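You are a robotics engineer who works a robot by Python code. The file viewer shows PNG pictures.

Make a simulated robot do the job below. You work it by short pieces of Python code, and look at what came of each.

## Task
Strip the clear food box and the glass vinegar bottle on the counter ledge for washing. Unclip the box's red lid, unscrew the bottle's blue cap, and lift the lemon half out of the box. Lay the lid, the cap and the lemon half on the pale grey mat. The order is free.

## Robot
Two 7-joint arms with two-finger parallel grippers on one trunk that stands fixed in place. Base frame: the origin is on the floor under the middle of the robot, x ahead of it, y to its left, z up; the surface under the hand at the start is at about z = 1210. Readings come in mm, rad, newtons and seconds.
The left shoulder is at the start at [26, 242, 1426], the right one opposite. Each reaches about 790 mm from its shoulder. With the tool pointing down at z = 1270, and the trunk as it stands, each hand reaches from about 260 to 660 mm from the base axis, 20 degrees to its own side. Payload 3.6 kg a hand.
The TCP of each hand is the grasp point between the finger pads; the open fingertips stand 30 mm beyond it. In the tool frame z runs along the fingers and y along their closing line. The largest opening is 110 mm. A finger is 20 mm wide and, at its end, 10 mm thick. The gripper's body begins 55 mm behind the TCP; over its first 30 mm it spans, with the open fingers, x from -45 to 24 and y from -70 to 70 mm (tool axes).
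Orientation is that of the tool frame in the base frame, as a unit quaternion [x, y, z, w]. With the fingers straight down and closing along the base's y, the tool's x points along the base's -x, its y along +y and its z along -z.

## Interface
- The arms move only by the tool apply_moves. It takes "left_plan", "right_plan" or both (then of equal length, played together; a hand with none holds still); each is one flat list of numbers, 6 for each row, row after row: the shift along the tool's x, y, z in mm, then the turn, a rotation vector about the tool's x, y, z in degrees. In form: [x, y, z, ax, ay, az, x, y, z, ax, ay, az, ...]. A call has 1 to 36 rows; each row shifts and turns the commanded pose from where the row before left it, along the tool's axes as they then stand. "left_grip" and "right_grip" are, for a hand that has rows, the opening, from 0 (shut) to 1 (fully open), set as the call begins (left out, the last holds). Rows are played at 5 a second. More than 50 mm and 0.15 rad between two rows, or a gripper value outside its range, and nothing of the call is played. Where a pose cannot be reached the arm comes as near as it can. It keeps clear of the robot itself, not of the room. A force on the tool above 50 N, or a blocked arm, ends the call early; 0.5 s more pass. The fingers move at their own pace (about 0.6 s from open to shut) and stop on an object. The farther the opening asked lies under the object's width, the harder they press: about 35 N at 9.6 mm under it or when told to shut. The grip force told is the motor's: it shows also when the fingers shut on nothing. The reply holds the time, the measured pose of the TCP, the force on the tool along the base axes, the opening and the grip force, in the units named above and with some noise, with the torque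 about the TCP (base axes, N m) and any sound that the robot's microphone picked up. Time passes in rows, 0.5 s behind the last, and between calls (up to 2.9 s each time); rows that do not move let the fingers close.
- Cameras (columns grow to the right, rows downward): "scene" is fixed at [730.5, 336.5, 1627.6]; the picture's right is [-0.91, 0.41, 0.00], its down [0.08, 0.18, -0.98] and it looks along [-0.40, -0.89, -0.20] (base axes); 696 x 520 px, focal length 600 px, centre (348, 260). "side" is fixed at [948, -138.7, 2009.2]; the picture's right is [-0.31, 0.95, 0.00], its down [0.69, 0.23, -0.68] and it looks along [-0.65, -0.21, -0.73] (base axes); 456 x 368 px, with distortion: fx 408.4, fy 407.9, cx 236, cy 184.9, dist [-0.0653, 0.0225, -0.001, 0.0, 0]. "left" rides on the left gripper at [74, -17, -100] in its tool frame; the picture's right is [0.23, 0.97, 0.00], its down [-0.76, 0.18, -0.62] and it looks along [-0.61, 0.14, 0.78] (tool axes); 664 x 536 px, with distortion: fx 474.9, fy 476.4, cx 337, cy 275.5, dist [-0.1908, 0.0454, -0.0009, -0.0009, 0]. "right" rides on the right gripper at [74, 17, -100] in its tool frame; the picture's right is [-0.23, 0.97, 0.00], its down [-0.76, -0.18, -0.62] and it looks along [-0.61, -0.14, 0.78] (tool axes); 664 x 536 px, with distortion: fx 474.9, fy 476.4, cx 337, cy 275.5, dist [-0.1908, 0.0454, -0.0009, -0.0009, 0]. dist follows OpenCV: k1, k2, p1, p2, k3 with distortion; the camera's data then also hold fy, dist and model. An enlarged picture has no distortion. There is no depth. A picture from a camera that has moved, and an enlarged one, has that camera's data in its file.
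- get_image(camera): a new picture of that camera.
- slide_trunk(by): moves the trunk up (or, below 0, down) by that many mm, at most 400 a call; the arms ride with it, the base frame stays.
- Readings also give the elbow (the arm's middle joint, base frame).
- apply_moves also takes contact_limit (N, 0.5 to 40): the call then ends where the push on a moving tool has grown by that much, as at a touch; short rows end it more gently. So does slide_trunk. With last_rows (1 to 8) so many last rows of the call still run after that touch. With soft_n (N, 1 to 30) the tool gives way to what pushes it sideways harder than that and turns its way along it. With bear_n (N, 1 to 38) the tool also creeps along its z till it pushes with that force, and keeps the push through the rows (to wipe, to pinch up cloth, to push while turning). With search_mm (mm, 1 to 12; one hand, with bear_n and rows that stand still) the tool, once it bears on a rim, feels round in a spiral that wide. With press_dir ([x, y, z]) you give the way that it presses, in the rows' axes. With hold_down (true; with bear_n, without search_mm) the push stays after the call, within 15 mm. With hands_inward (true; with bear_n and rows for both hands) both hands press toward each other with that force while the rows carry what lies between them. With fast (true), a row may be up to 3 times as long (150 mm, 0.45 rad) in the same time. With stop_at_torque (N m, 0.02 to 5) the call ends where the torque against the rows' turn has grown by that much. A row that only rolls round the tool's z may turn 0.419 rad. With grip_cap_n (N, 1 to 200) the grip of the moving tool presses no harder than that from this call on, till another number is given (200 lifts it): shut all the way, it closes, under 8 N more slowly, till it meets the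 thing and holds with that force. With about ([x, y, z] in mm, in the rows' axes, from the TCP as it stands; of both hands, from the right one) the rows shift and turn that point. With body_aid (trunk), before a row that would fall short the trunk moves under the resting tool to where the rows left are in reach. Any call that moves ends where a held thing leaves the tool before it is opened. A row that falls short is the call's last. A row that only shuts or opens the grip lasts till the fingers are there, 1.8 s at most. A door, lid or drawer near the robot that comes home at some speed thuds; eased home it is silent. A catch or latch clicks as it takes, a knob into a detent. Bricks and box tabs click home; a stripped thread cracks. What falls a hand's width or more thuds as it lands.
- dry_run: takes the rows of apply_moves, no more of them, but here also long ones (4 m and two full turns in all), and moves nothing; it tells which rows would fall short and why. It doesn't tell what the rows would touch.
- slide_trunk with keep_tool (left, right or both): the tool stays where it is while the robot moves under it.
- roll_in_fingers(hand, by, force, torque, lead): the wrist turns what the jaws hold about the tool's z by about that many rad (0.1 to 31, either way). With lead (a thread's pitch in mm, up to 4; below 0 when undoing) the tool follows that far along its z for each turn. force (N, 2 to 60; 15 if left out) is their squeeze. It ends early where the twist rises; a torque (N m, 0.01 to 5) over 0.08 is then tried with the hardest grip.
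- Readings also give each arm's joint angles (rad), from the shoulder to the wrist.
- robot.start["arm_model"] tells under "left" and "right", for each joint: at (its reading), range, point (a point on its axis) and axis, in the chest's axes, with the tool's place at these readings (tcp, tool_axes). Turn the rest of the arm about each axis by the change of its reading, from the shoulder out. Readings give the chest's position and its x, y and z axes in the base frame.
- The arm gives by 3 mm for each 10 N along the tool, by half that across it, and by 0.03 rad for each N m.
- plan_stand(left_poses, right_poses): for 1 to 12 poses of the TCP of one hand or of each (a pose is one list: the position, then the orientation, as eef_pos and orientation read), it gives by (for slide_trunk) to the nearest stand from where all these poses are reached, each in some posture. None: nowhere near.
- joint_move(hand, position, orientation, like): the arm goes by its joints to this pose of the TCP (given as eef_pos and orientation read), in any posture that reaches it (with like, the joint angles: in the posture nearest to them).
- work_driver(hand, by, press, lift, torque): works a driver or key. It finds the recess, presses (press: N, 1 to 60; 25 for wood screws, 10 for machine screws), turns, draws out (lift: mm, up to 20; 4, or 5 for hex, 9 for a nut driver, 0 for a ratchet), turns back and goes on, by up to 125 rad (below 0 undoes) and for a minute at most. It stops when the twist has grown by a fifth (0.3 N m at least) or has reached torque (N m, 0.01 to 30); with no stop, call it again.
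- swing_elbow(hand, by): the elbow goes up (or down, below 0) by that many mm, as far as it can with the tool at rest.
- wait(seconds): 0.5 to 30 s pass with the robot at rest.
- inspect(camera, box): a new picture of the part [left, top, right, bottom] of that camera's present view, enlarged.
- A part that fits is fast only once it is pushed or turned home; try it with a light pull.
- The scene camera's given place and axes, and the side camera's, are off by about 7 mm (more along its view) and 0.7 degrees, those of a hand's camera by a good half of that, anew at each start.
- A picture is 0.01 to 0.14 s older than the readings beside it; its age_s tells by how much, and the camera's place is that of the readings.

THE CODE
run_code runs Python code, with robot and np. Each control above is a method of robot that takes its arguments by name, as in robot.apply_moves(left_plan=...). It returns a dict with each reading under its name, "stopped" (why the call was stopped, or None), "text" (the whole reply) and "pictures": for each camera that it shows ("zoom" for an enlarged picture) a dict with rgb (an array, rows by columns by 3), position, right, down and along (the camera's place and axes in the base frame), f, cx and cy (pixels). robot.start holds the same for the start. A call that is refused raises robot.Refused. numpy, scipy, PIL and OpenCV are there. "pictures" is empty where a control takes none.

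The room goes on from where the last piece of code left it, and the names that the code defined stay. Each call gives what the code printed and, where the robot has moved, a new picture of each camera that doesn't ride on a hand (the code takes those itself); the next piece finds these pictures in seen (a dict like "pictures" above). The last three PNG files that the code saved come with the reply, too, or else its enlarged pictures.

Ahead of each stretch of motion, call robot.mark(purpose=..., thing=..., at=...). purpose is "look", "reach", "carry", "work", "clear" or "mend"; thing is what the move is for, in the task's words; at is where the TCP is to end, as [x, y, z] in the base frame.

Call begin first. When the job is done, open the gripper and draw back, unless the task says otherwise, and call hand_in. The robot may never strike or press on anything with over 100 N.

Request:
begin()

```text
The code runs in /workdir/runs/start0.
t: 0.0
left_eef_pos: [281.4, -48.1, 1577.2]
left_orientation: [0.001, 1.0, 0.0, 0.0]
left_force: [-0.1, 0.7, 0.6]
left_wrist_torque: [0.01, -0.02, 0.01]
left_width: 110.1
left_gripper_force: 0.0
left_joint angles: [2.471, 0.014, -1.501, 1.283, -1.585, 2.339, -2.581]
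left_elbow: [221.9, 215.9, 1669.7]
right_eef_pos: [306.4, -390.1, 1645.5]
right_orientation: [0.0, 1.0, 0.0, 0.0]
right_force: [0.3, -0.6, -0.2]
right_wrist_torque: [0.02, 0.02, 0.04]
right_width: 109.9
right_gripper_force: 0.1
right_joint angles: [0.007, 2.56, 0.358, 1.265, -1.752, 2.693, 2.124]
right_elbow: [55.9, -404.4, 1690.1]
trunk travel left (down, up): [-540.0, 224.0]
chest position: [6.2, -0.2, 1425.6]
chest axes: [[0.9998, 0.0, -0.0173], [0.0, 1.0, 0.0002], [0.0173, -0.0002, 0.9998]]
at 0 s; pictures: scene, side
```

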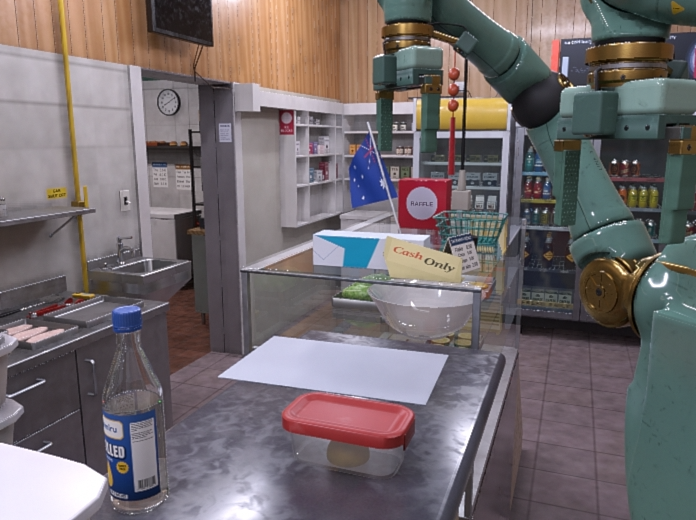

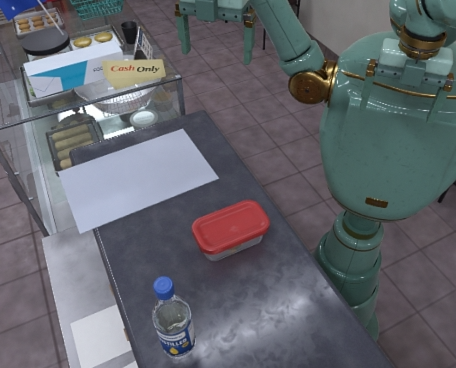

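```python
import numpy as np, json
from PIL import Image
print(robot.start.keys())
print(robot.start['arm_model'])
for c,p in robot.start['pictures'].items():
    print(c,{k:v for k,v in p.items() if k!='rgb'})
r=robot.inspect(camera='scene',box=[270,375,430,495]); Z1=r['pictures']['zoom']
print(r['text'],{k:v for k,v in Z1.items() if k!='rgb'},Z1['rgb'].shape)
r=robot.inspect(camera='side',box=[180,185,285,270]); Z2=r['pictures']['zoom']
print(r['text'],{k:v for k,v in Z2.items() if k!='rgb'},Z2['rgb'].shape)
r=robot.inspect(camera='scene',box=[20,295,260,520]); Z3=r['pictures']['zoom']
```

```text
dict_keys(['stopped', 'text', 't', 'left_eef_pos', 'left_orientation', 'left_force', 'left_wrist_torque', 'left_width', 'left_gripper_force', 'left_joint angles', 'left_elbow', 'right_eef_pos', 'right_orientation', 'right_force', 'right_wrist_torque', 'right_width', 'right_gripper_force', 'right_joint angles', 'right_elbow', 'trunk travel left (down, up)', 'chest position', 'chest axes', 'pictures', 'arm_model'])
{'left': {'at': [2.47069, 0.01396, -1.50168, 1.28369, -1.58424, 2.33874, -2.58047], 'range': [[-1.15192, 2.96706], [-0.40143, 2.56563], [-2.56563, 2.56563], [0.03491, 2.51327], [-2.86234, 2.86234], [-2.86234, 2.86234], [-3.00197, 3.00197]], 'point': [[19.6, 174.0, 0.2], [19.6, 242.0, 0.2], [77.8, 243.3, 73.5], [212.1, 217.3, 246.2], [242.1, 138.1, 292.9], [268.0, -48.5, 346.5], [269.0, -48.5, 291.5]], 'axis': [[0.0, -1.0, 0.0002], [-0.7835, 0.0001, 0.6214], [-0.6214, -0.0141, -0.7834], [0.7822, -0.0691, -0.6192], [-0.1324, 0.9527, -0.2736], [0.4518, 0.7336, 0.5076], [-0.0173, 0.0006, 0.9999]], 'slides': [False, False, False, False, False, False, False], 'tcp': [271.3, -48.6, 156.5], 'tool_axes': [[-0.9999, -0.0003, -0.0173], [-0.0003, 1.0, -0.0006], [0.0173, -0.0006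, -0.9999]]}, 'right': {'at': [0.0075, 2.55987, 0.35709, 1.26554, -1.75249, 2.69322, 2.12424], 'range': [[-1.15192, 2.96706], [-0.40143, 2.56563], [-2.56563, 2.56563], [0.03491, 2.51327], [-2.86234, 2.86234], [-2.86234, 2.86234], [-3.00197, 3.00197]], 'point': [[19.6, -173.4, 0.3], [19.6, -241.4, 0.3], [19.0, -292.9, 78.5], [44.9, -404.3, 266.8], [118.5, -411.7, 329.0], [292.9, -389.5, 415.4], [293.8, -389.5, 360.4]], 'axis': [[0.0, -1.0, 0.0002], [-1.0, 0.0, -0.0078], [-0.0065, -0.5493, 0.8356], [-0.3535, 0.7829, 0.5119], [0.8902, 0.1134, 0.4412], [0.7453, 0.4552, -0.4872], [0.0175, 0.0, -0.9998]], 'slides': [False, False, False, False, False, False, False], 'tcp': [296.2, -389.5, 225.4], 'tool_axes': [[-0.9999, 0.0, -0.0175], [0.0, 1.0, 0.0], [0.0175, 0.0, -0.9998]]}}
scene {'position': array([ 730.5,  336.5, 1627.6]), 'right': array([-0.9122,  0.4098,  0.    ]), 'down': array([ 0.0811,  0.1805, -0.9802]), 'along': array([-0.4017, -0.8941, -0.1979]), 'f': 600.3, 'cx': 348.0, 'cy': 260.0, 'age_s': 0.048}
right {'position': array([ 232.5, -373. , 1747.5]), 'right': array([0.2266, 0.974 , 0.0011]), 'down': array([ 0.7623, -0.178 ,  0.6224]), 'along': array([ 0.6063, -0.1401, -0.7828]), 'f': 474.9, 'cx': 337.0, 'cy': 275.5, 'fy': 476.4, 'dist': array([-0.1908,  0.0454, -0.0009, -0.0009,  0.    ]), 'model': 'radial', 'age_s': 0.038}
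left {'position': array([ 207.2,  -66.4, 1677.5]), 'right': array([-0.2276,  0.9738,  0.0017]), 'down': array([0.7625, 0.1771, 0.6223]), 'along': array([ 0.6056,  0.1429, -0.7828]), 'f': 474.9, 'cx': 337.0, 'cy': 275.5, 'fy': 476.4, 'dist': array([-0.1908,  0.0454, -0.0009, -0.0009,  0.    ]), 'model': 'radial', 'age_s': 0.019}
side {'position': array([ 948. , -138.7, 2009.2]), 'right': array([-0.3117,  0.9502,  0.    ]), 'down': array([ 0.6941,  0.2277, -0.6829]), 'along': array([-0.6489, -0.2129, -0.7305]), 'f': 408.4, 'cx': 236.0, 'cy': 184.9, 'fy': 407.9, 'dist': array([-0.0653,  0.0225, -0.001 ,  0.    ,  0.    ]), 'model': 'radial', 'age_s': 0.036}
4.33 times; it has an f, cx and cy of its own {'position': array([ 730.5,  336.5, 1627.6]), 'right': array([-0.9122,  0.4098,  0.    ]), 'down': array([ 0.0811,  0.1805, -0.9802]), 'along': array([-0.4017, -0.8941, -0.1979]), 'f': 2601.4, 'cx': 339.3, 'cy': -498.3, 'age_s': 0.048} (520, 696, 3)
4.32 times; it has an f, cx and cy of its own {'position': array([ 948. , -138.7, 2009.2]), 'right': array([-0.3117,  0.9502,  0.    ]), 'down': array([ 0.6941,  0.2277, -0.6829]), 'along': array([-0.6489, -0.2129, -0.7305]), 'f': 1765.1, 'cx': 243.2, 'cy': 1.0, 'age_s': 0.036} (373, 456, 3)
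at 0 s; pictures: 002_zoom.png, 003_zoom.png, 004_zoom.png
```

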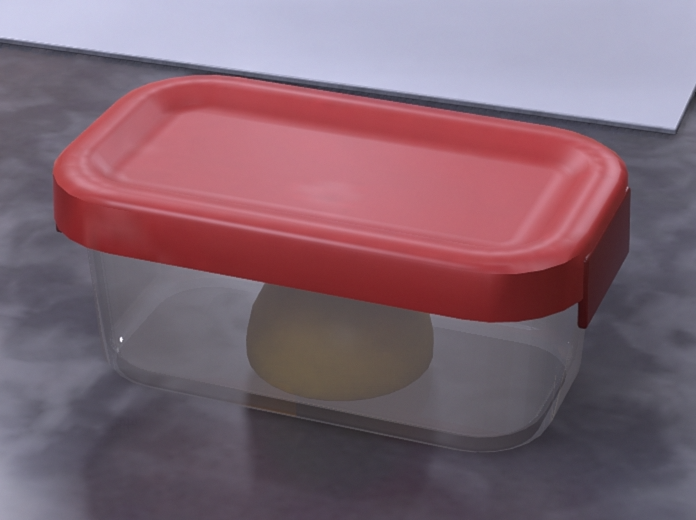

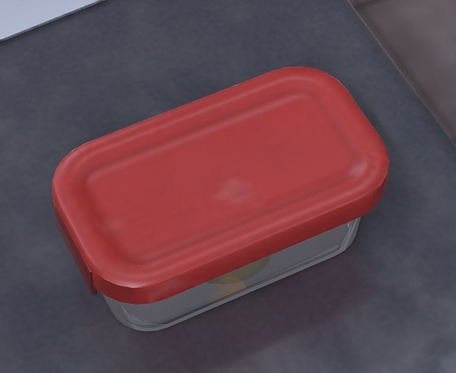

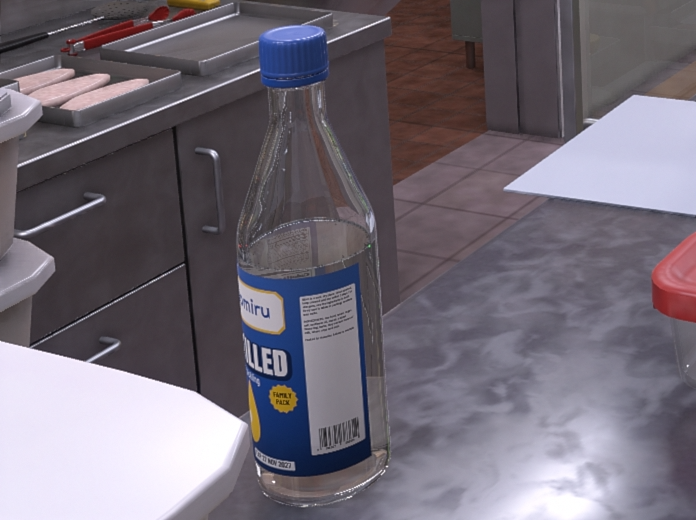

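```python
def save(p,name,scale=1):
    im=Image.fromarray(p['rgb'])
    if scale!=1: im=im.resize((int(im.width*scale),int(im.height*scale)),Image.LANCZOS)
    im.save(name)
L0=robot.get_image(camera='left')['pictures']['left']; R0=robot.get_image(camera='right')['pictures']['right']
save(L0,'l0.png',1.5); save(R0,'r0.png',1.5)
S0=robot.start['pictures']['scene']; D0=robot.start['pictures']['side']
save(D0,'d0.png',2.5)
```

```text
at 0 s; pictures: l0.png, r0.png, d0.png
```

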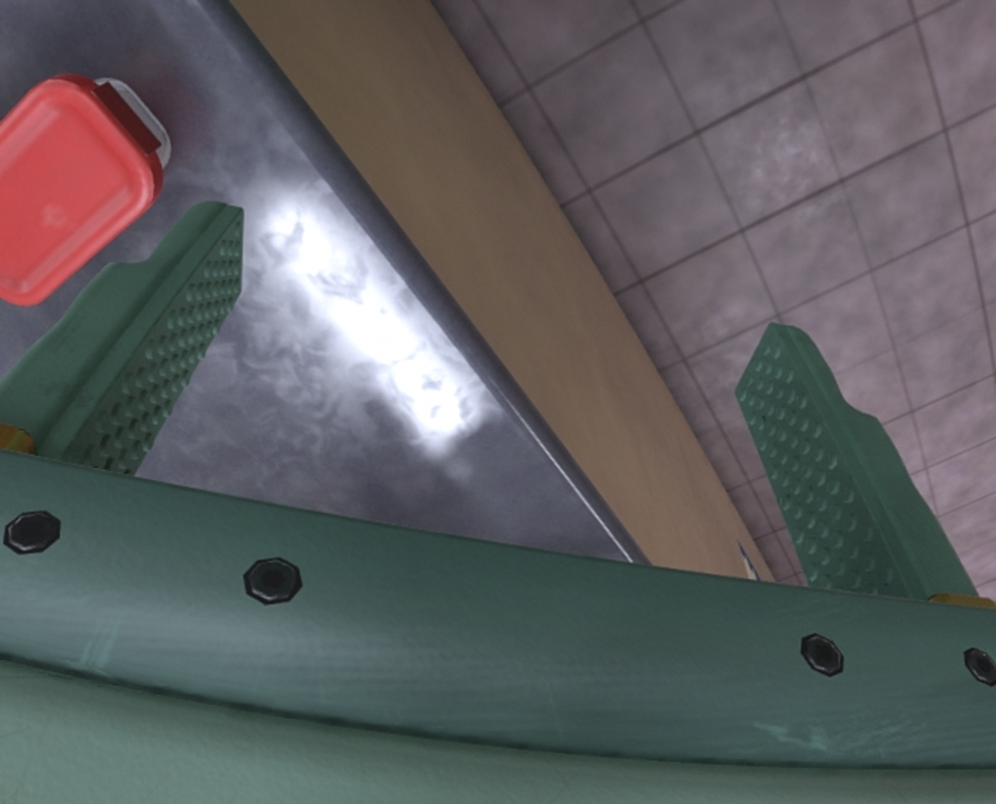

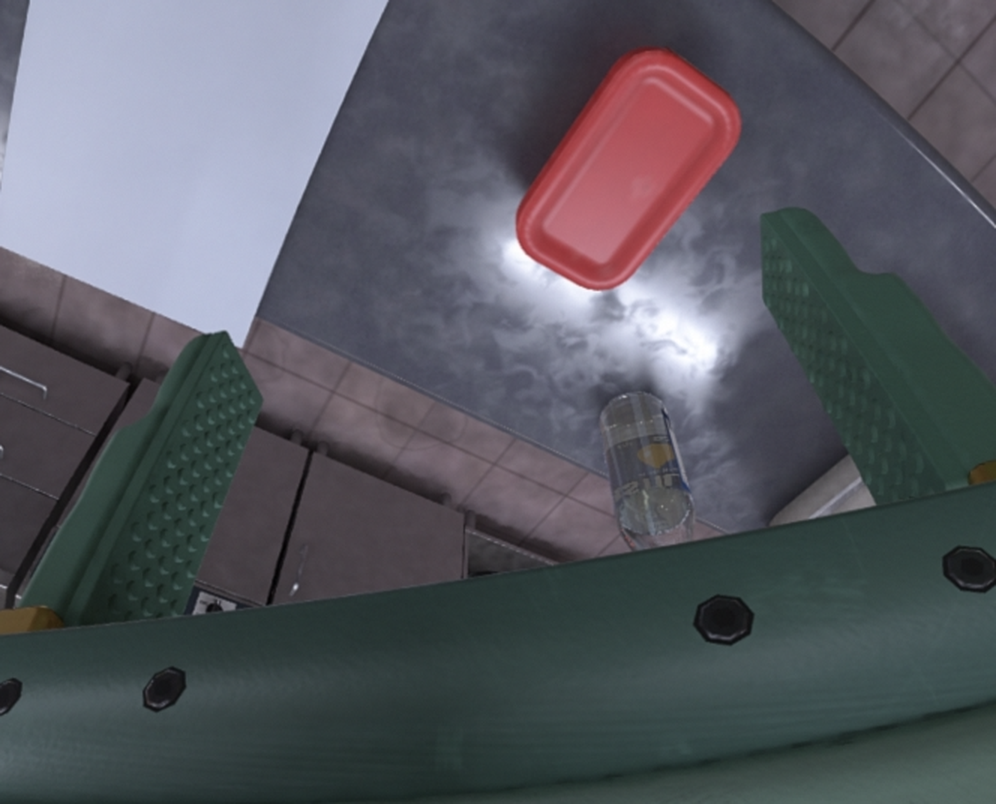

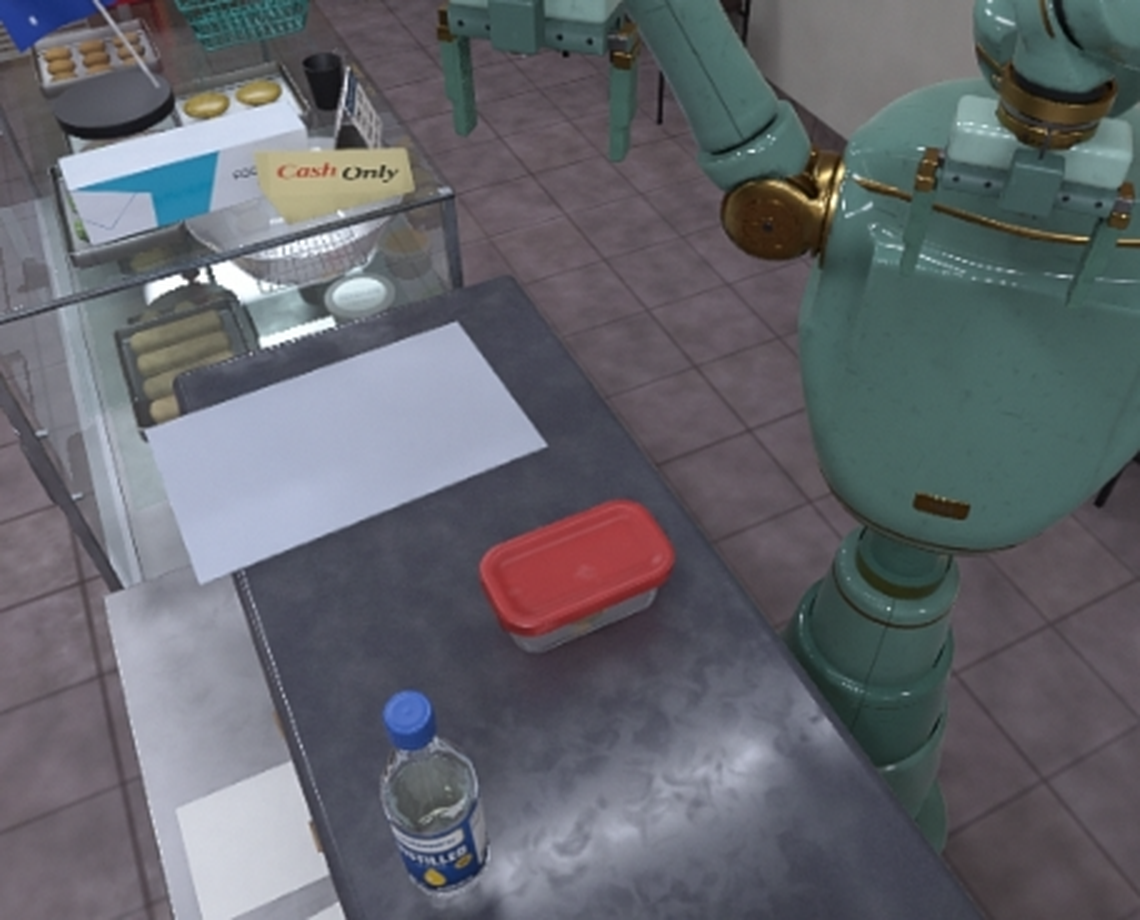

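```python
import cv2
from scipy.spatial.transform import Rotation as Rot
from scipy.optimize import least_squares
def camR(p): 
    M=np.array([p['right'],p['down'],p['along']],float); U,_,V=np.linalg.svd(M); return U@V
def proj(p,X):
    X=np.atleast_2d(np.array(X,float)); c=(X-p['position'])@camR(p).T
    x=c[:,0]/c[:,2]; y=c[:,1]/c[:,2]
    if 'dist' in p:
        k1,k2,p1,p2,k3=p['dist']; r2=x*x+y*y; g=1+k1*r2+k2*r2**2+k3*r2**3
        x,y=x*g+2*p1*x*y+p2*(r2+2*x*x), y*g+p1*(r2+2*y*y)+2*p2*x*y
    return np.stack([p['f']*x+p['cx'],p.get('fy',p['f'])*y+p['cy']],1)
def ray(p,uv):
    if 'dist' in p:
        K=np.array([[p['f'],0,p['cx']],[0,p.get('fy',p['f']),p['cy']],[0,0,1]])
        x,y=cv2.undistortPointsIter(np.array([[uv]],float),K,np.array(p['dist'],float),None,None,(3,100,1e-9))[0,0]
    else: x,y=(uv[0]-p['cx'])/p['f'],(uv[1]-p['cy'])/p['f']
    d=camR(p).T@np.array([x,y,1]); return np.array(p['position'],float),d/np.linalg.norm(d)
def onz(p,uv,z):
    o,d=ray(p,uv); return o+d*(z-o[2])/d[2]
def tri(*obs):
    A=np.zeros((3,3));b=np.zeros(3);rs=[ray(p,uv) for p,uv in obs]
    for o,d in rs:
        M=np.eye(3)-np.outer(d,d);A+=M;b+=M@o
    X=np.linalg.solve(A,b)
    return X.round(1),[round(float(np.linalg.norm(np.cross(X-o,d))),1) for o,d in rs]
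np.set_printoptions(suppress=True,precision=2)
# mat corners
for a,b in [((219,376),(200/2.5,584/2.5)),((425,404),(547/2.5,446/2.5)),((448,355),(457/2.5,322/2.5)),((274,336),(146/2.5,430/2.5))]:
    print(tri((S0,a),(D0,b)),onz(S0,a,1211),onz(D0,b,1211))
print('cap',tri((S0,(126,310)),(D0,(408/2.5,712/2.5))))
print('lid',tri((Z1,(340,172)),(Z2,(220,175)),(R0,(630/1.5,168/1.5))))
ZL=robot.inspect(camera='left',box=[0,35,170,215])['pictures']['zoom']
ZR=robot.inspect(camera='right',box=[320,15,520,210])['pictures']['zoom']
ZS=robot.inspect(camera='scene',box=[345,390,445,470])['pictures']['zoom']
```

```text
(array([ 522.3, -673.9, 1217.7]), [6.4, 6.4]) [ 526.12 -682.45 1211.  ] [ 511.36 -680.76 1211.  ]
(array([ 251.7, -418.3, 1222.7]), [8.0, 8.0]) [ 250.2  -431.47 1211.  ] [ 230.54 -423.24 1211.  ]
(array([  92.6, -591.8, 1222.6]), [9.9, 9.9]) [  92.28 -604.39 1211.  ] [  65.23 -600.61 1211.  ]
(array([ 365.2, -845. , 1220. ]), [9.2, 9.2]) [ 369.55 -856.13 1211.  ] [ 346.85 -857.48 1211.  ]
cap (array([ 688.5, -342.8, 1445.5]), [4.6, 4.6])
lid (array([ 419.5, -328.4, 1271.2]), [11.0, 4.5, 7.3])
at 0 s; pictures: 007_zoom.png, 008_zoom.png, 009_zoom.png
```

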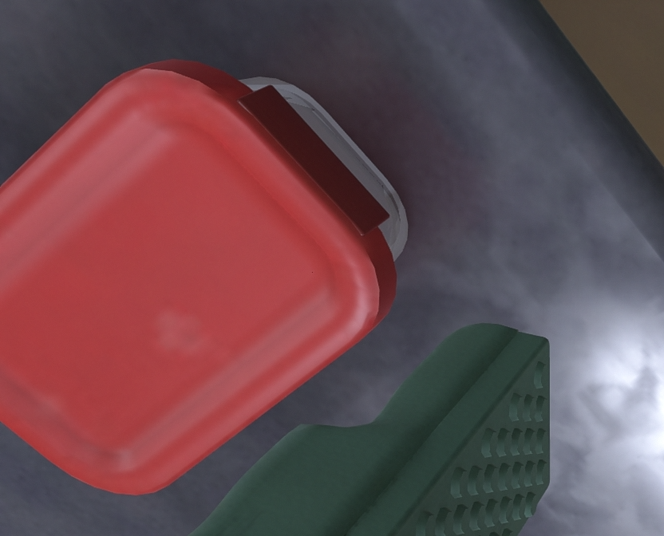

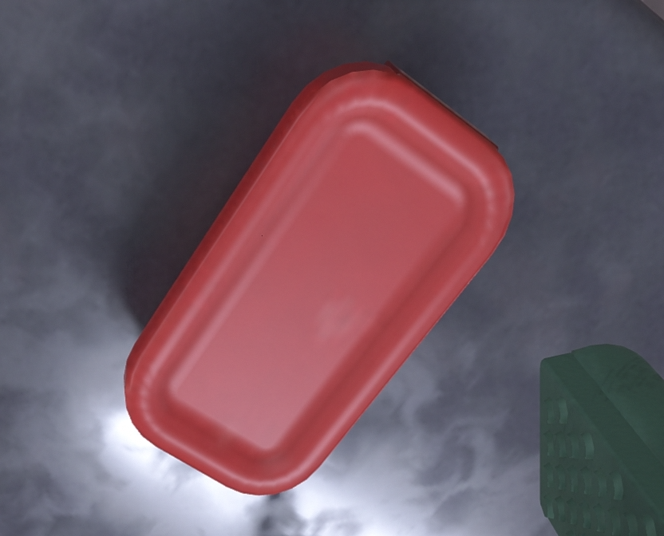

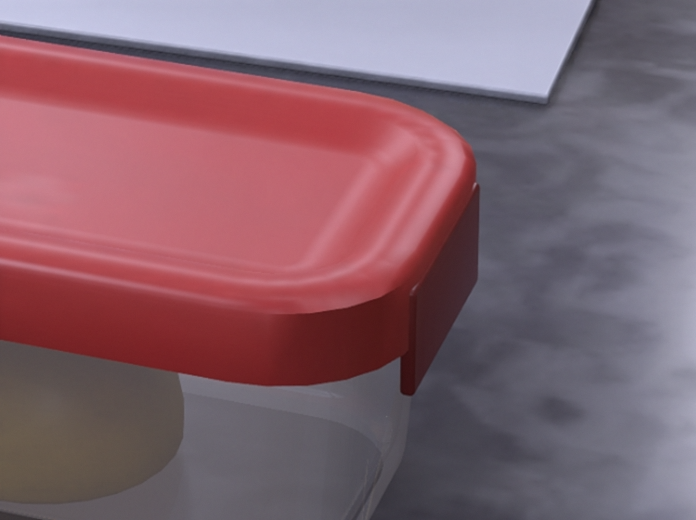

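```python
def zoom(cam,box): return robot.inspect(camera=cam,box=box)['pictures']['zoom']
ZF1=zoom('scene',[360,90,460,165]); ZF2=zoom('scene',[540,150,696,265]); ZF3=zoom('side',[170,10,270,85])
save(ZF1,'a.png');save(ZF2,'b.png');save(ZF3,'c.png',1.5)
def tips(st,h):
    R=Rot.from_quat(st[h+'_orientation']).as_matrix(); w=st[h+'_width']/2
    return np.array([st[h+'_eef_pos']+R@np.array([x,y,30]) for y in(-w,w) for x in(-10,10)])
print(tips(robot.start,'right'));print(proj(ZF1,tips(robot.start,'right')));print(proj(ZF2,tips(robot.start,'left')));print(1.5*proj(ZF3,tips(robot.start,'right')))
print(1.5*proj(R0,tips(robot.start,'right')),1.5*proj(L0,tips(robot.start,'left')))
```

```text
[[ 316.4  -445.05 1615.5 ]
 [ 296.4  -445.05 1615.5 ]
 [ 316.4  -335.15 1615.5 ]
 [ 296.4  -335.15 1615.5 ]]
[[193.72 397.6 ]
 [277.92 397.06]
 [472.61 405.16]
 [564.57 404.47]]
[[151.95 328.69]
 [220.77 323.64]
 [603.11 404.62]
 [678.34 397.33]]
[[110.51 350.84]
 [138.4  315.93]
 [489.65 416.87]
 [511.87 379.73]]
[[286.89 390.26]
 [251.08 319.  ]
 [763.7  297.22]
 [761.07 211.8 ]] [[247.08 302.87]
 [249.9  216.92]
 [727.52 396.87]
 [763.87 325.86]]
at 0 s; pictures: a.png, b.png, c.png
```

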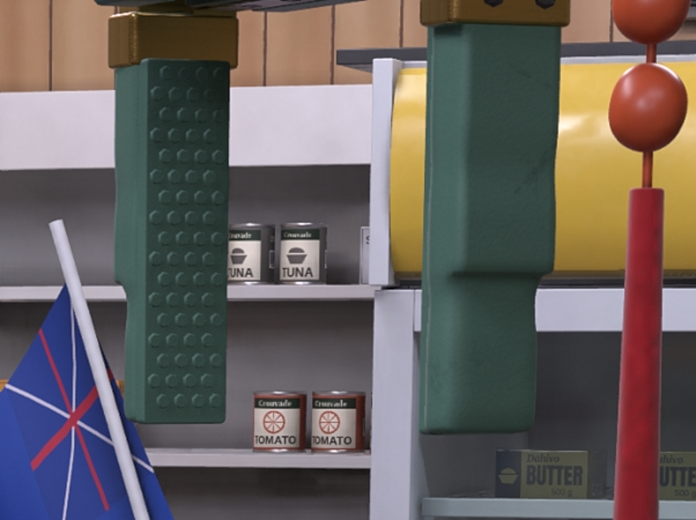

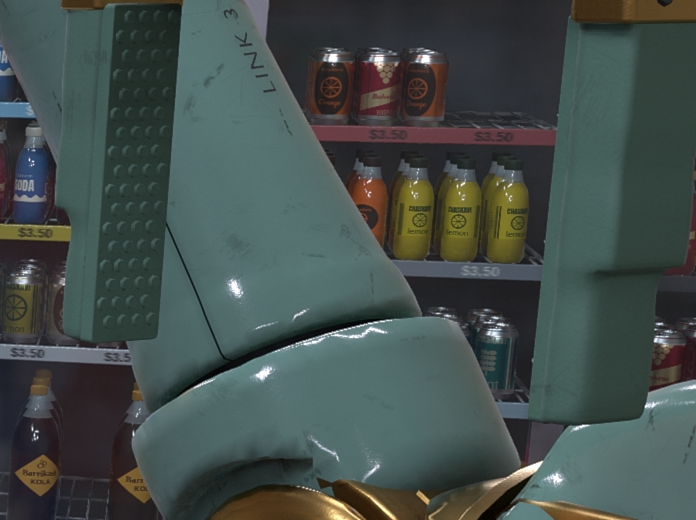

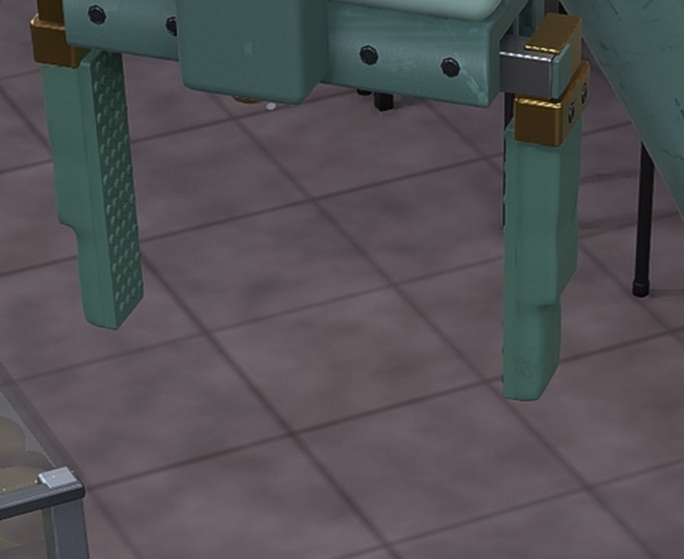

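```python
def tile(ps,name,cols=3,w=400):
    ims=[]
    for p in ps:
        im=Image.fromarray(p['rgb']); s=w/im.width; ims.append(im.resize((w,int(im.height*s)),Image.LANCZOS)); p['_s']=s
    h=max(i.height for i in ims); rows=(len(ims)+cols-1)//cols
    T=Image.new('RGB',(w*cols,h*rows))
    for i,im in enumerate(ims):
        T.paste(im,((i%cols)*w,(i//cols)*h)); ps[i]['_o']=((i%cols)*w,(i//cols)*h)
    T.save(name)
def tuv(p,uv): return ((uv[0]-p['_o'][0])/p['_s'],(uv[1]-p['_o'][1])/p['_s'])
def zc(cam,u,v,w=60):
    W,H={'scene':(696,520),'side':(456,368)}.get(cam,(664,536)); h=w*H/W
    l=min(max(u-w/2,0),W-w); t=min(max(v-h/2,0),H-h)
    return zoom(cam,[int(l),int(t),int(l+w),int(t+h)])
TA=[zc('scene',*a,80) for a in[(219,376),(425,404),(448,355),(274,336)]]+[zc('side',a/2.5,b/2.5,60) for a,b in[(200,584),(547,446),(457,322),(146,430)]]
tile(TA,'a.png',4,348)
TB=[zc('right',165,245,110),zc('right',515,170,110),zc('left',155,165,110),zc('left',510,240,110),zc('side',198,243,50),zc('scene',290,420,60)]
tile(TB,'b.png',3,450)
```

```text
at 0 s; pictures: a.png, b.png
```

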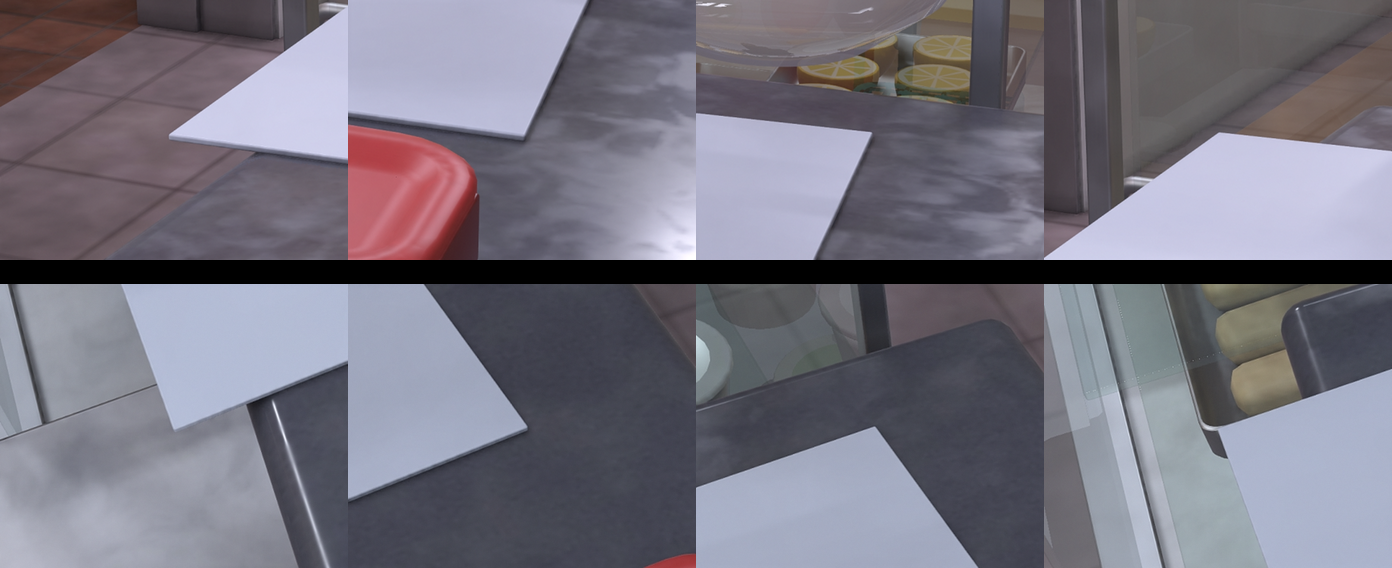

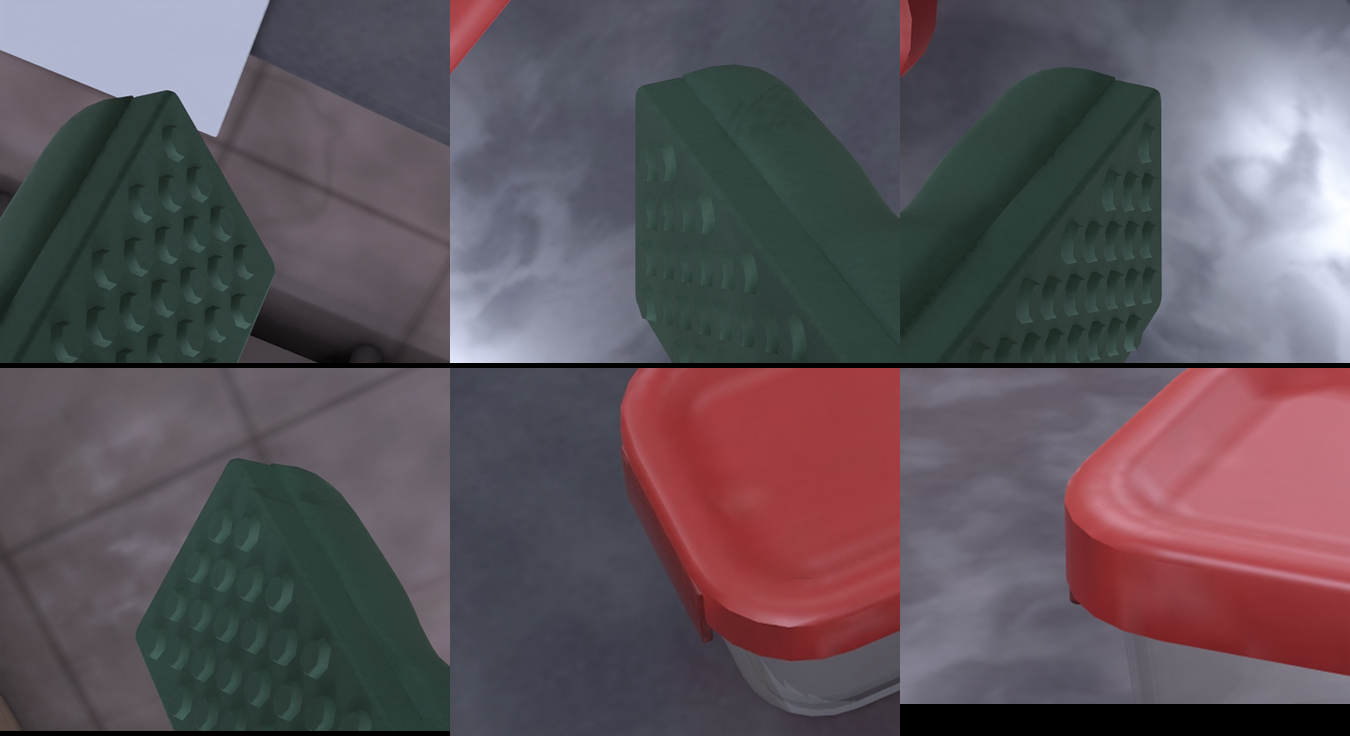

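```python
CAMS=['scene','side','left','right']
def corr(p,c):
    q=dict(p);R=camR(p);q['position']=np.array(p['position'])+R.T@c[:3];R2=Rot.from_rotvec(c[3:]).as_matrix()@R
    q['right'],q['down'],q['along']=R2;return q
tR=tips(robot.start,'right');tL=tips(robot.start,'left')
known=[('scene',ZF1,(140,423),tR[0],.8),('scene',ZF1,(225,422),tR[1],.8),('scene',ZF1,(420,433),tR[2],.8),
('scene',ZF2,(94,343),tL[0],.8),('scene',ZF2,(158,338),tL[1],.8),('scene',ZF2,(529,420),tL[2],.8),
('side',ZF3,(117/1.5,330/1.5),tR[0],.8),('side',ZF3,(144/1.5,295/1.5),tR[1],.8),('side',ZF3,(504/1.5,399/1.5),tR[2],.8),
('right',TB[0],tuv(TB[0],(277,270)),tR[0],.4),('right',TB[0],tuv(TB[0],(175,89)),tR[1],.4),('right',TB[1],tuv(TB[1],(636,307)),tR[2],.4),('right',TB[1],tuv(TB[1],(636,87)),tR[3],.4),
('left',TB[2],tuv(TB[2],(1161,308)),tL[0],.4),('left',TB[2],tuv(TB[2],(1161,89)),tL[1],.4),('left',TB[3],tuv(TB[3],(134,636)),tL[2],.4),('left',TB[3],tuv(TB[3],(233,456)),tL[3],.4)]
def T(i,uv,cam,TT=TA): return (cam,TT[i],tuv(TT[i],uv))
pts={'m0':[T(0,(169,135),'scene'),T(4,(174,429),'side'),T(0,(217,137),'right',TB)],
'm1':[T(1,(524,136),'scene'),T(5,(527,427),'side')],
'm2':[T(2,(871,132),'scene'),T(6,(875,427),'side')],
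'm3':[T(3,(1219,133),'scene'),T(7,(1218,429),'side')],
'fTn':[('left',ZL,(363,235)),('scene',ZS,(415,290)),('right',ZR,(498,147))],
'fTf':[('left',ZL,(239,100)),('scene',ZS,(479,183))],
'fBn':[('left',ZL,(389,216)),('scene',ZS,(414,394))],
'fBf':[('left',ZL,(272,85)),('scene',ZS,(478,277)),('right',ZR,(390,63))],
'cap':[('scene',Z3,(293,35)),('side',D0,(408/2.5,712/2.5))],
}
names=list(pts)
def rres(p,uv,X):
    o,d=ray(p,uv);v=X-o;v=v-d*(v@d);R=camR(p);return (R@v)[:2]
def res(x):
    C={c:x[6*i:6*i+6] for i,c in enumerate(CAMS)};P={n:x[24+3*i:27+3*i] for i,n in enumerate(names)};r=[]
    for c in CAMS:
        k=1 if c in('scene','side') else .55
        r+=list(C[c][:3]/(np.array([4,4,7])*k))+list(C[c][3:]/(np.radians(.5)*k))
    for c,p,uv,X,s in known: r+=list(rres(corr(p,C[c]),uv,X)/s)
    for n in names:
        for c,p,uv in pts[n]: r+=list(rres(corr(p,C[c]),uv,P[n])/(.5 if n!='cap' else 1.2))
    for n in['m1','m2','m3']: r.append((P[n][2]-P['m0'][2])/.3)
    r.append((P['fTn'][2]-P['fTf'][2])/.3);r.append((P['fBn'][2]-P['fBf'][2])/.3)
    r.append((P['m0'][2]-1212)/5)
    return np.array(r)
x0=np.concatenate([np.zeros(24)]+[tri(*[(p,uv) for c,p,uv in pts[n]])[0] for n in names])
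sol=least_squares(res,x0,x_scale='jac');x=sol.x
CC={c:x[6*i:6*i+6] for i,c in enumerate(CAMS)};P={n:x[24+3*i:27+3*i] for i,n in enumerate(names)}
cov=np.sqrt(np.diag(np.linalg.inv(sol.jac.T@sol.jac)))
for c in CAMS: print(c,CC[c][:3],np.degrees(CC[c][3:]))
for i,n in enumerate(names): print(n,P[n],cov[24+3*i:27+3*i])
print(sol.fun.round(1))
```

```text
scene [  2.29  -2.03 -12.2 ] [-0.05 -0.5  -0.03]
side [-1.98 -1.12  2.03] [0.42 0.04 0.05]
left [1.45 1.71 3.45] [-0.28  0.56  0.16]
right [ 1.9  -3.01  6.65] [ 0.25 -0.32 -0.39]
m0 [ 519.39 -678.33 1211.56] [1.2  2.02 1.47]
m1 [ 240.51 -422.25 1211.52] [1.54 1.5  1.46]
m2 [  78.19 -597.94 1211.65] [2.18 2.22 1.5 ]
m3 [ 357.1  -853.98 1211.52] [1.64 2.82 1.52]
fTn [ 379.24 -249.41 1271.19] [0.86 0.95 1.12]
fTf [ 344.88 -283.23 1271.21] [0.91 1.14 1.13]
fBn [ 379.66 -248.63 1250.37] [0.93 1.07 1.19]
fBf [ 344.8  -283.1  1250.42] [0.88 0.98 1.18]
cap [ 687.13 -344.74 1444.13] [1.62 1.91 1.57]
[ 0.6 -0.5 -1.7 -0.1 -1.  -0.1 -0.5 -0.3  0.3  0.8  0.1  0.1  0.7  0.8
  0.9 -1.   2.   0.6  0.9 -1.4  1.7  0.9 -1.2 -1.4  0.5 -0.2  0.  -0.2
 -1.3 -0.2  0.1  0.1  1.   0.1 -0.7 -0.1  0.5 -0.   0.8 -0.1 -1.5 -0.7
  0.8  0.6 -0.2 -0.9 -0.4  0.3 -0.5 -0.6  0.7  0.7  0.5 -0.1 -0.4  0.7
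  0.  -0.8  0.2 -0.2  0.1  0.4 -0.2  0.1  0.2 -0.6 -0.   0.5  0.3  0.6
 -0.4 -0.  -0.5 -0.   0.4 -0.4 -0.6 -1.2  0.3  0.2  0.5  1.3 -0.2 -0.
  0.1  0.2  0.3  0.1 -0.1 -0.5 -0.4  0.6 -0.2  0.5  0.1 -1.   0.1 -0.1
 -0.   0.2 -0.1  0.3 -0.1 -0.1 -0.2 -0.1]
at 0 s; pictures: none, as the robot has not moved
```

```python
def C_(p,cam): return corr(p,CC[cam])
z1,z2,z3,zl,zr,zs=C_(Z1,'scene'),C_(Z2,'side'),C_(Z3,'scene'),C_(ZL,'left'),C_(ZR,'right'),C_(ZS,'scene')
s0,d0,l0,r0=C_(S0,'scene'),C_(D0,'side'),C_(L0,'left'),C_(R0,'right')
def ortho(p,c,e1,e2,half,sc=4):
    a=np.arange(-half[0],half[0],1/sc);b=np.arange(-half[1],half[1],1/sc)
    A,B=np.meshgrid(a,b);X=np.array(c)+A[...,None]*np.array(e1)-B[...,None]*np.array(e2)
    uv=proj(p,X.reshape(-1,3)).reshape(*A.shape,2).astype(np.float32)
    im=cv2.remap(p['rgb'],uv[...,0],uv[...,1],cv2.INTER_CUBIC).copy()
    ov=im.copy()
    for k in range(-int(half[0]//10),int(half[0]//10)+1): cv2.line(ov,(int((k*10+half[0])*sc),0),(int((k*10+half[0])*sc),im.shape[0]),(0,255,0) if k%5==0 else (255,255,255),1)
    for k in range(-int(half[1]//10),int(half[1]//10)+1): cv2.line(ov,(0,int((k*10+half[1])*sc)),(im.shape[1],int((k*10+half[1])*sc)),(0,255,0) if k%5==0 else (255,255,255),1)
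    return cv2.addWeighted(im,.7,ov,.3,0)
ang=np.radians(-45.4);U=np.array([np.cos(ang),np.sin(ang),0]);V=np.array([-U[1],U[0],0]);Zv=np.array([0,0,1.])
fN=(P['fTn']+P['fTf'])/2
t4=C_(TB[4],'side');print(onz(t4,tuv(TB[4],(699,596)),1271.2),onz(t4,tuv(TB[4],(622,452)),1271.2),onz(t4,tuv(TB[4],(706,643)),1250.4))
fF=(onz(t4,tuv(TB[4],(699,596)),1271.2)+onz(t4,tuv(TB[4],(622,452)),1271.2))/2
print(fN,fF,np.linalg.norm(fF-fN),np.degrees(np.arctan2(*(fF-fN)[1::-1])))
BC=(fN+fF)/2
Image.fromarray(np.vstack([np.hstack([ortho(p,BC,U,V,(90,60)) for p in q]) for q in([zr,zl],[z2,z1])])).save('a.png')
cap=P['cap'];rt=np.cross([0,0,1],np.array([730-cap[0],336-cap[1],0]));rt/=np.linalg.norm(rt)
ZB=C_(zoom('scene',[60,295,200,400]),'scene')
Image.fromarray(np.hstack([ortho(q,[cap[0],cap[1],1350],rt,Zv,(60,150),3) for q in (z3,ZB)])).save('b.png')
```

```text
[ 499.67 -368.49 1271.2 ] [ 465.76 -402.57 1271.2 ] [ 499.36 -368.19 1250.4 ]
[ 362.06 -266.32 1271.2 ] [ 482.71 -385.53 1271.2 ] 169.60937326482184 -44.65364917467193
at 0 s; pictures: a.png, b.png
```

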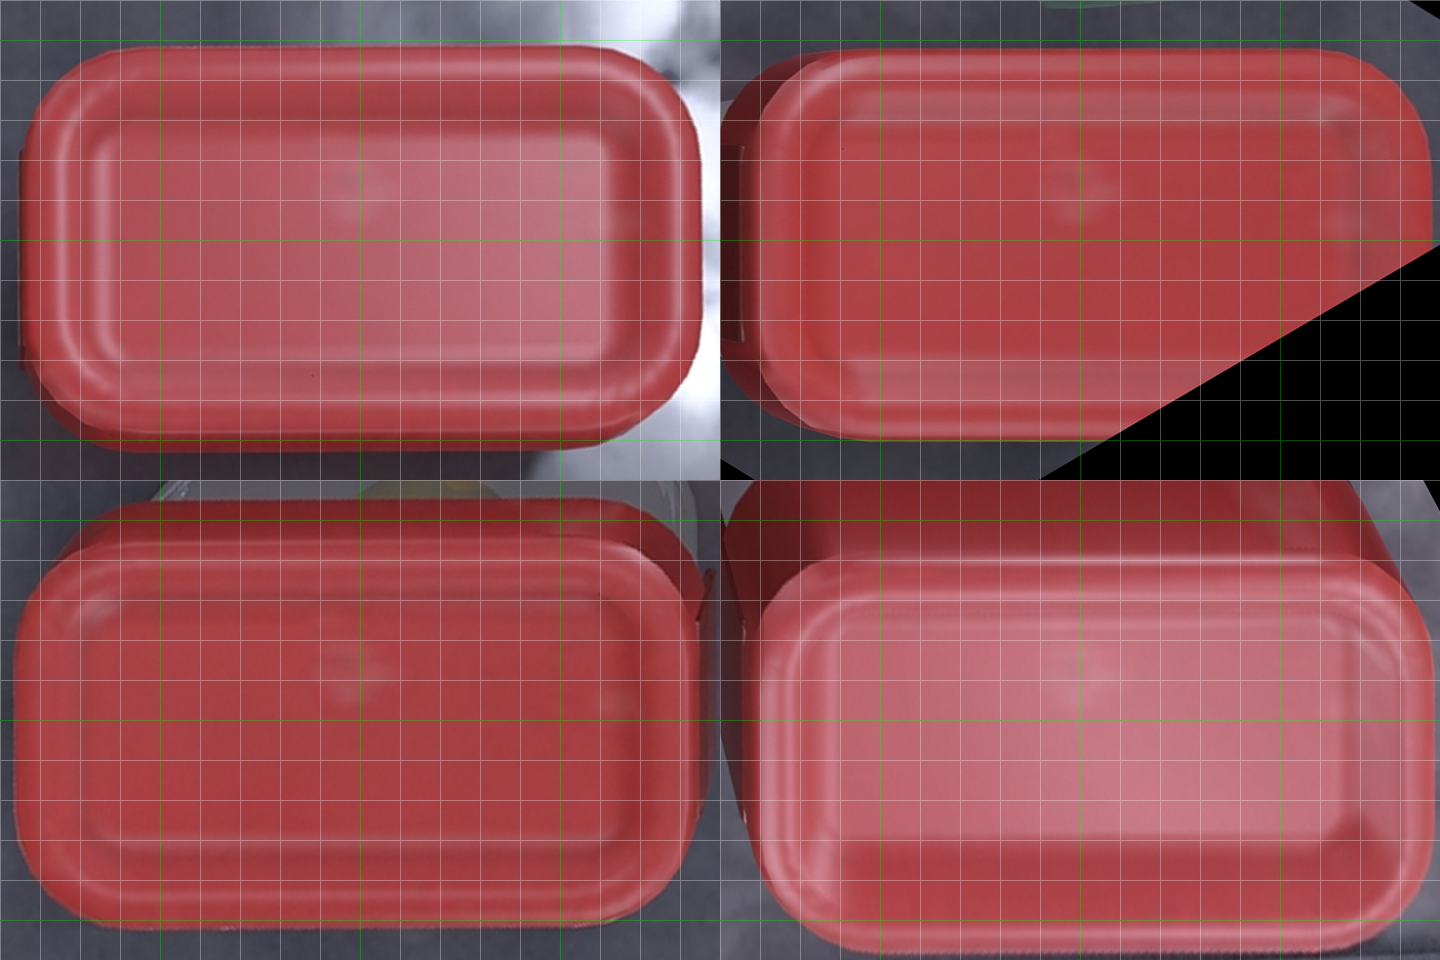

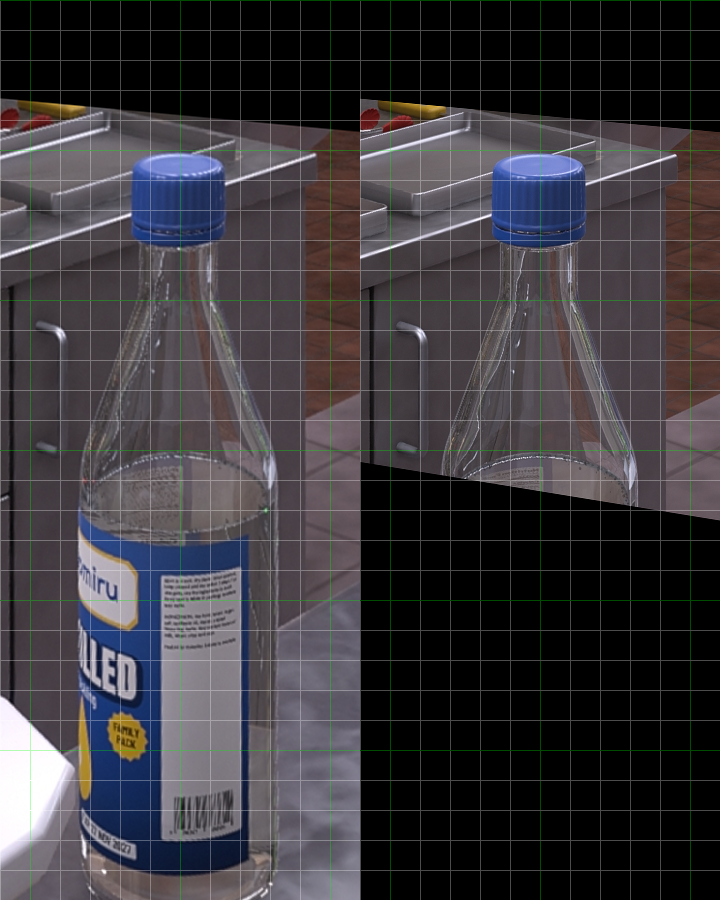

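```python
ang=np.radians(-45.0);U=np.array([np.cos(ang),np.sin(ang),0]);V=np.array([-U[1],U[0],0])
for uv in [(515,278),(700,530),(975,918),(240,575),(340,918),(178,375)]: print(uv,onz(d0,np.array(uv)/2.5,1209.5))
for uv in [(225,0),(440,280),(645,565)]: print('L',uv,onz(l0,np.array(uv)/1.5,1209.5))
for uv in [(770,520),(850,460),(260,318),(720,530)]: print('R',uv,onz(r0,np.array(uv)/1.5,1209.5))
def frame(z,y=None,x=None):
    z=np.array(z,float);z/=np.linalg.norm(z)
    if y is not None:
        y=np.array(y,float);y-=z*(y@z);y/=np.linalg.norm(y);x=np.cross(y,z)
    else:
        x=np.array(x,float);x-=z*(x@z);x/=np.linalg.norm(x);y=np.cross(z,x)
    return Rot.from_matrix(np.array([x,y,z]).T)
def pose(p,R): return [float(a) for a in list(p)+list(R.as_quat())]
def hd(a,el=0): a=np.radians(a);e=np.radians(el);return np.array([np.cos(a)*np.cos(e),np.sin(a)*np.cos(e),-np.sin(e)])
for p in [(687,-345,1310),(650,-315,1310),(600,-270,1310),(550,-200,1310)]:
    print(p,robot.plan_stand(left_poses=[pose(p,frame(hd(-42,8),x=Zv))])['text'])
print(robot.plan_stand(right_poses=[pose((687,-345,1455),frame(-Zv,y=[0,1,0]))])['text'])
Image.fromarray(np.vstack([ortho(z1,BC+V*24-Zv*21.2,-U,Zv,(110,50),6),ortho(zs,BC+V*24-Zv*21.2,-U,Zv,(110,50),6)])).save('a.png')
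Image.fromarray(np.vstack([ortho(z1,BC-Zv*60,U,V,(100,60),5),ortho(z2,BC-Zv*60,U,V,(100,60),5)])).save('b.png')
Image.fromarray(np.vstack([ortho(z1,BC+V*48-Zv*21.2,-U,Zv,(110,50),5),ortho(z2,BC+V*48-Zv*21.2,-U,Zv,(110,50),5)])).save('c.png')
```

```text
(515, 278) [ -27.32 -562.8  1209.5 ]
(700, 530) [ 300.86 -237.51 1209.5 ]
(975, 918) [ 606.54   57.   1209.5 ]
(240, 575) [ 495.94 -648.03 1209.5 ]
(340, 918) [ 756.74 -404.4  1209.5 ]
(178, 375) [ 266.43 -871.7  1209.5 ]
L (225, 0) [ 294.5  -225.29 1209.5 ]
L (440, 280) [ 459.21  -59.91 1209.5 ]
L (645, 565) [ 727.29  196.7  1209.5 ]
R (770, 520) [ 871.88 -207.61 1209.5 ]
R (850, 460) [ 799.88 -120.03 1209.5 ]
R (260, 318) [ 495.32 -649.23 1209.5 ]
R (720, 530) [ 873.01 -265.61 1209.5 ]
(687, -345, 1310) by: None
(650, -315, 1310) by: None
(600, -270, 1310) by: -200.0
(550, -200, 1310) by: -100.0
by: None
at 0 s; pictures: scene, side, a.png, b.png, c.png
```

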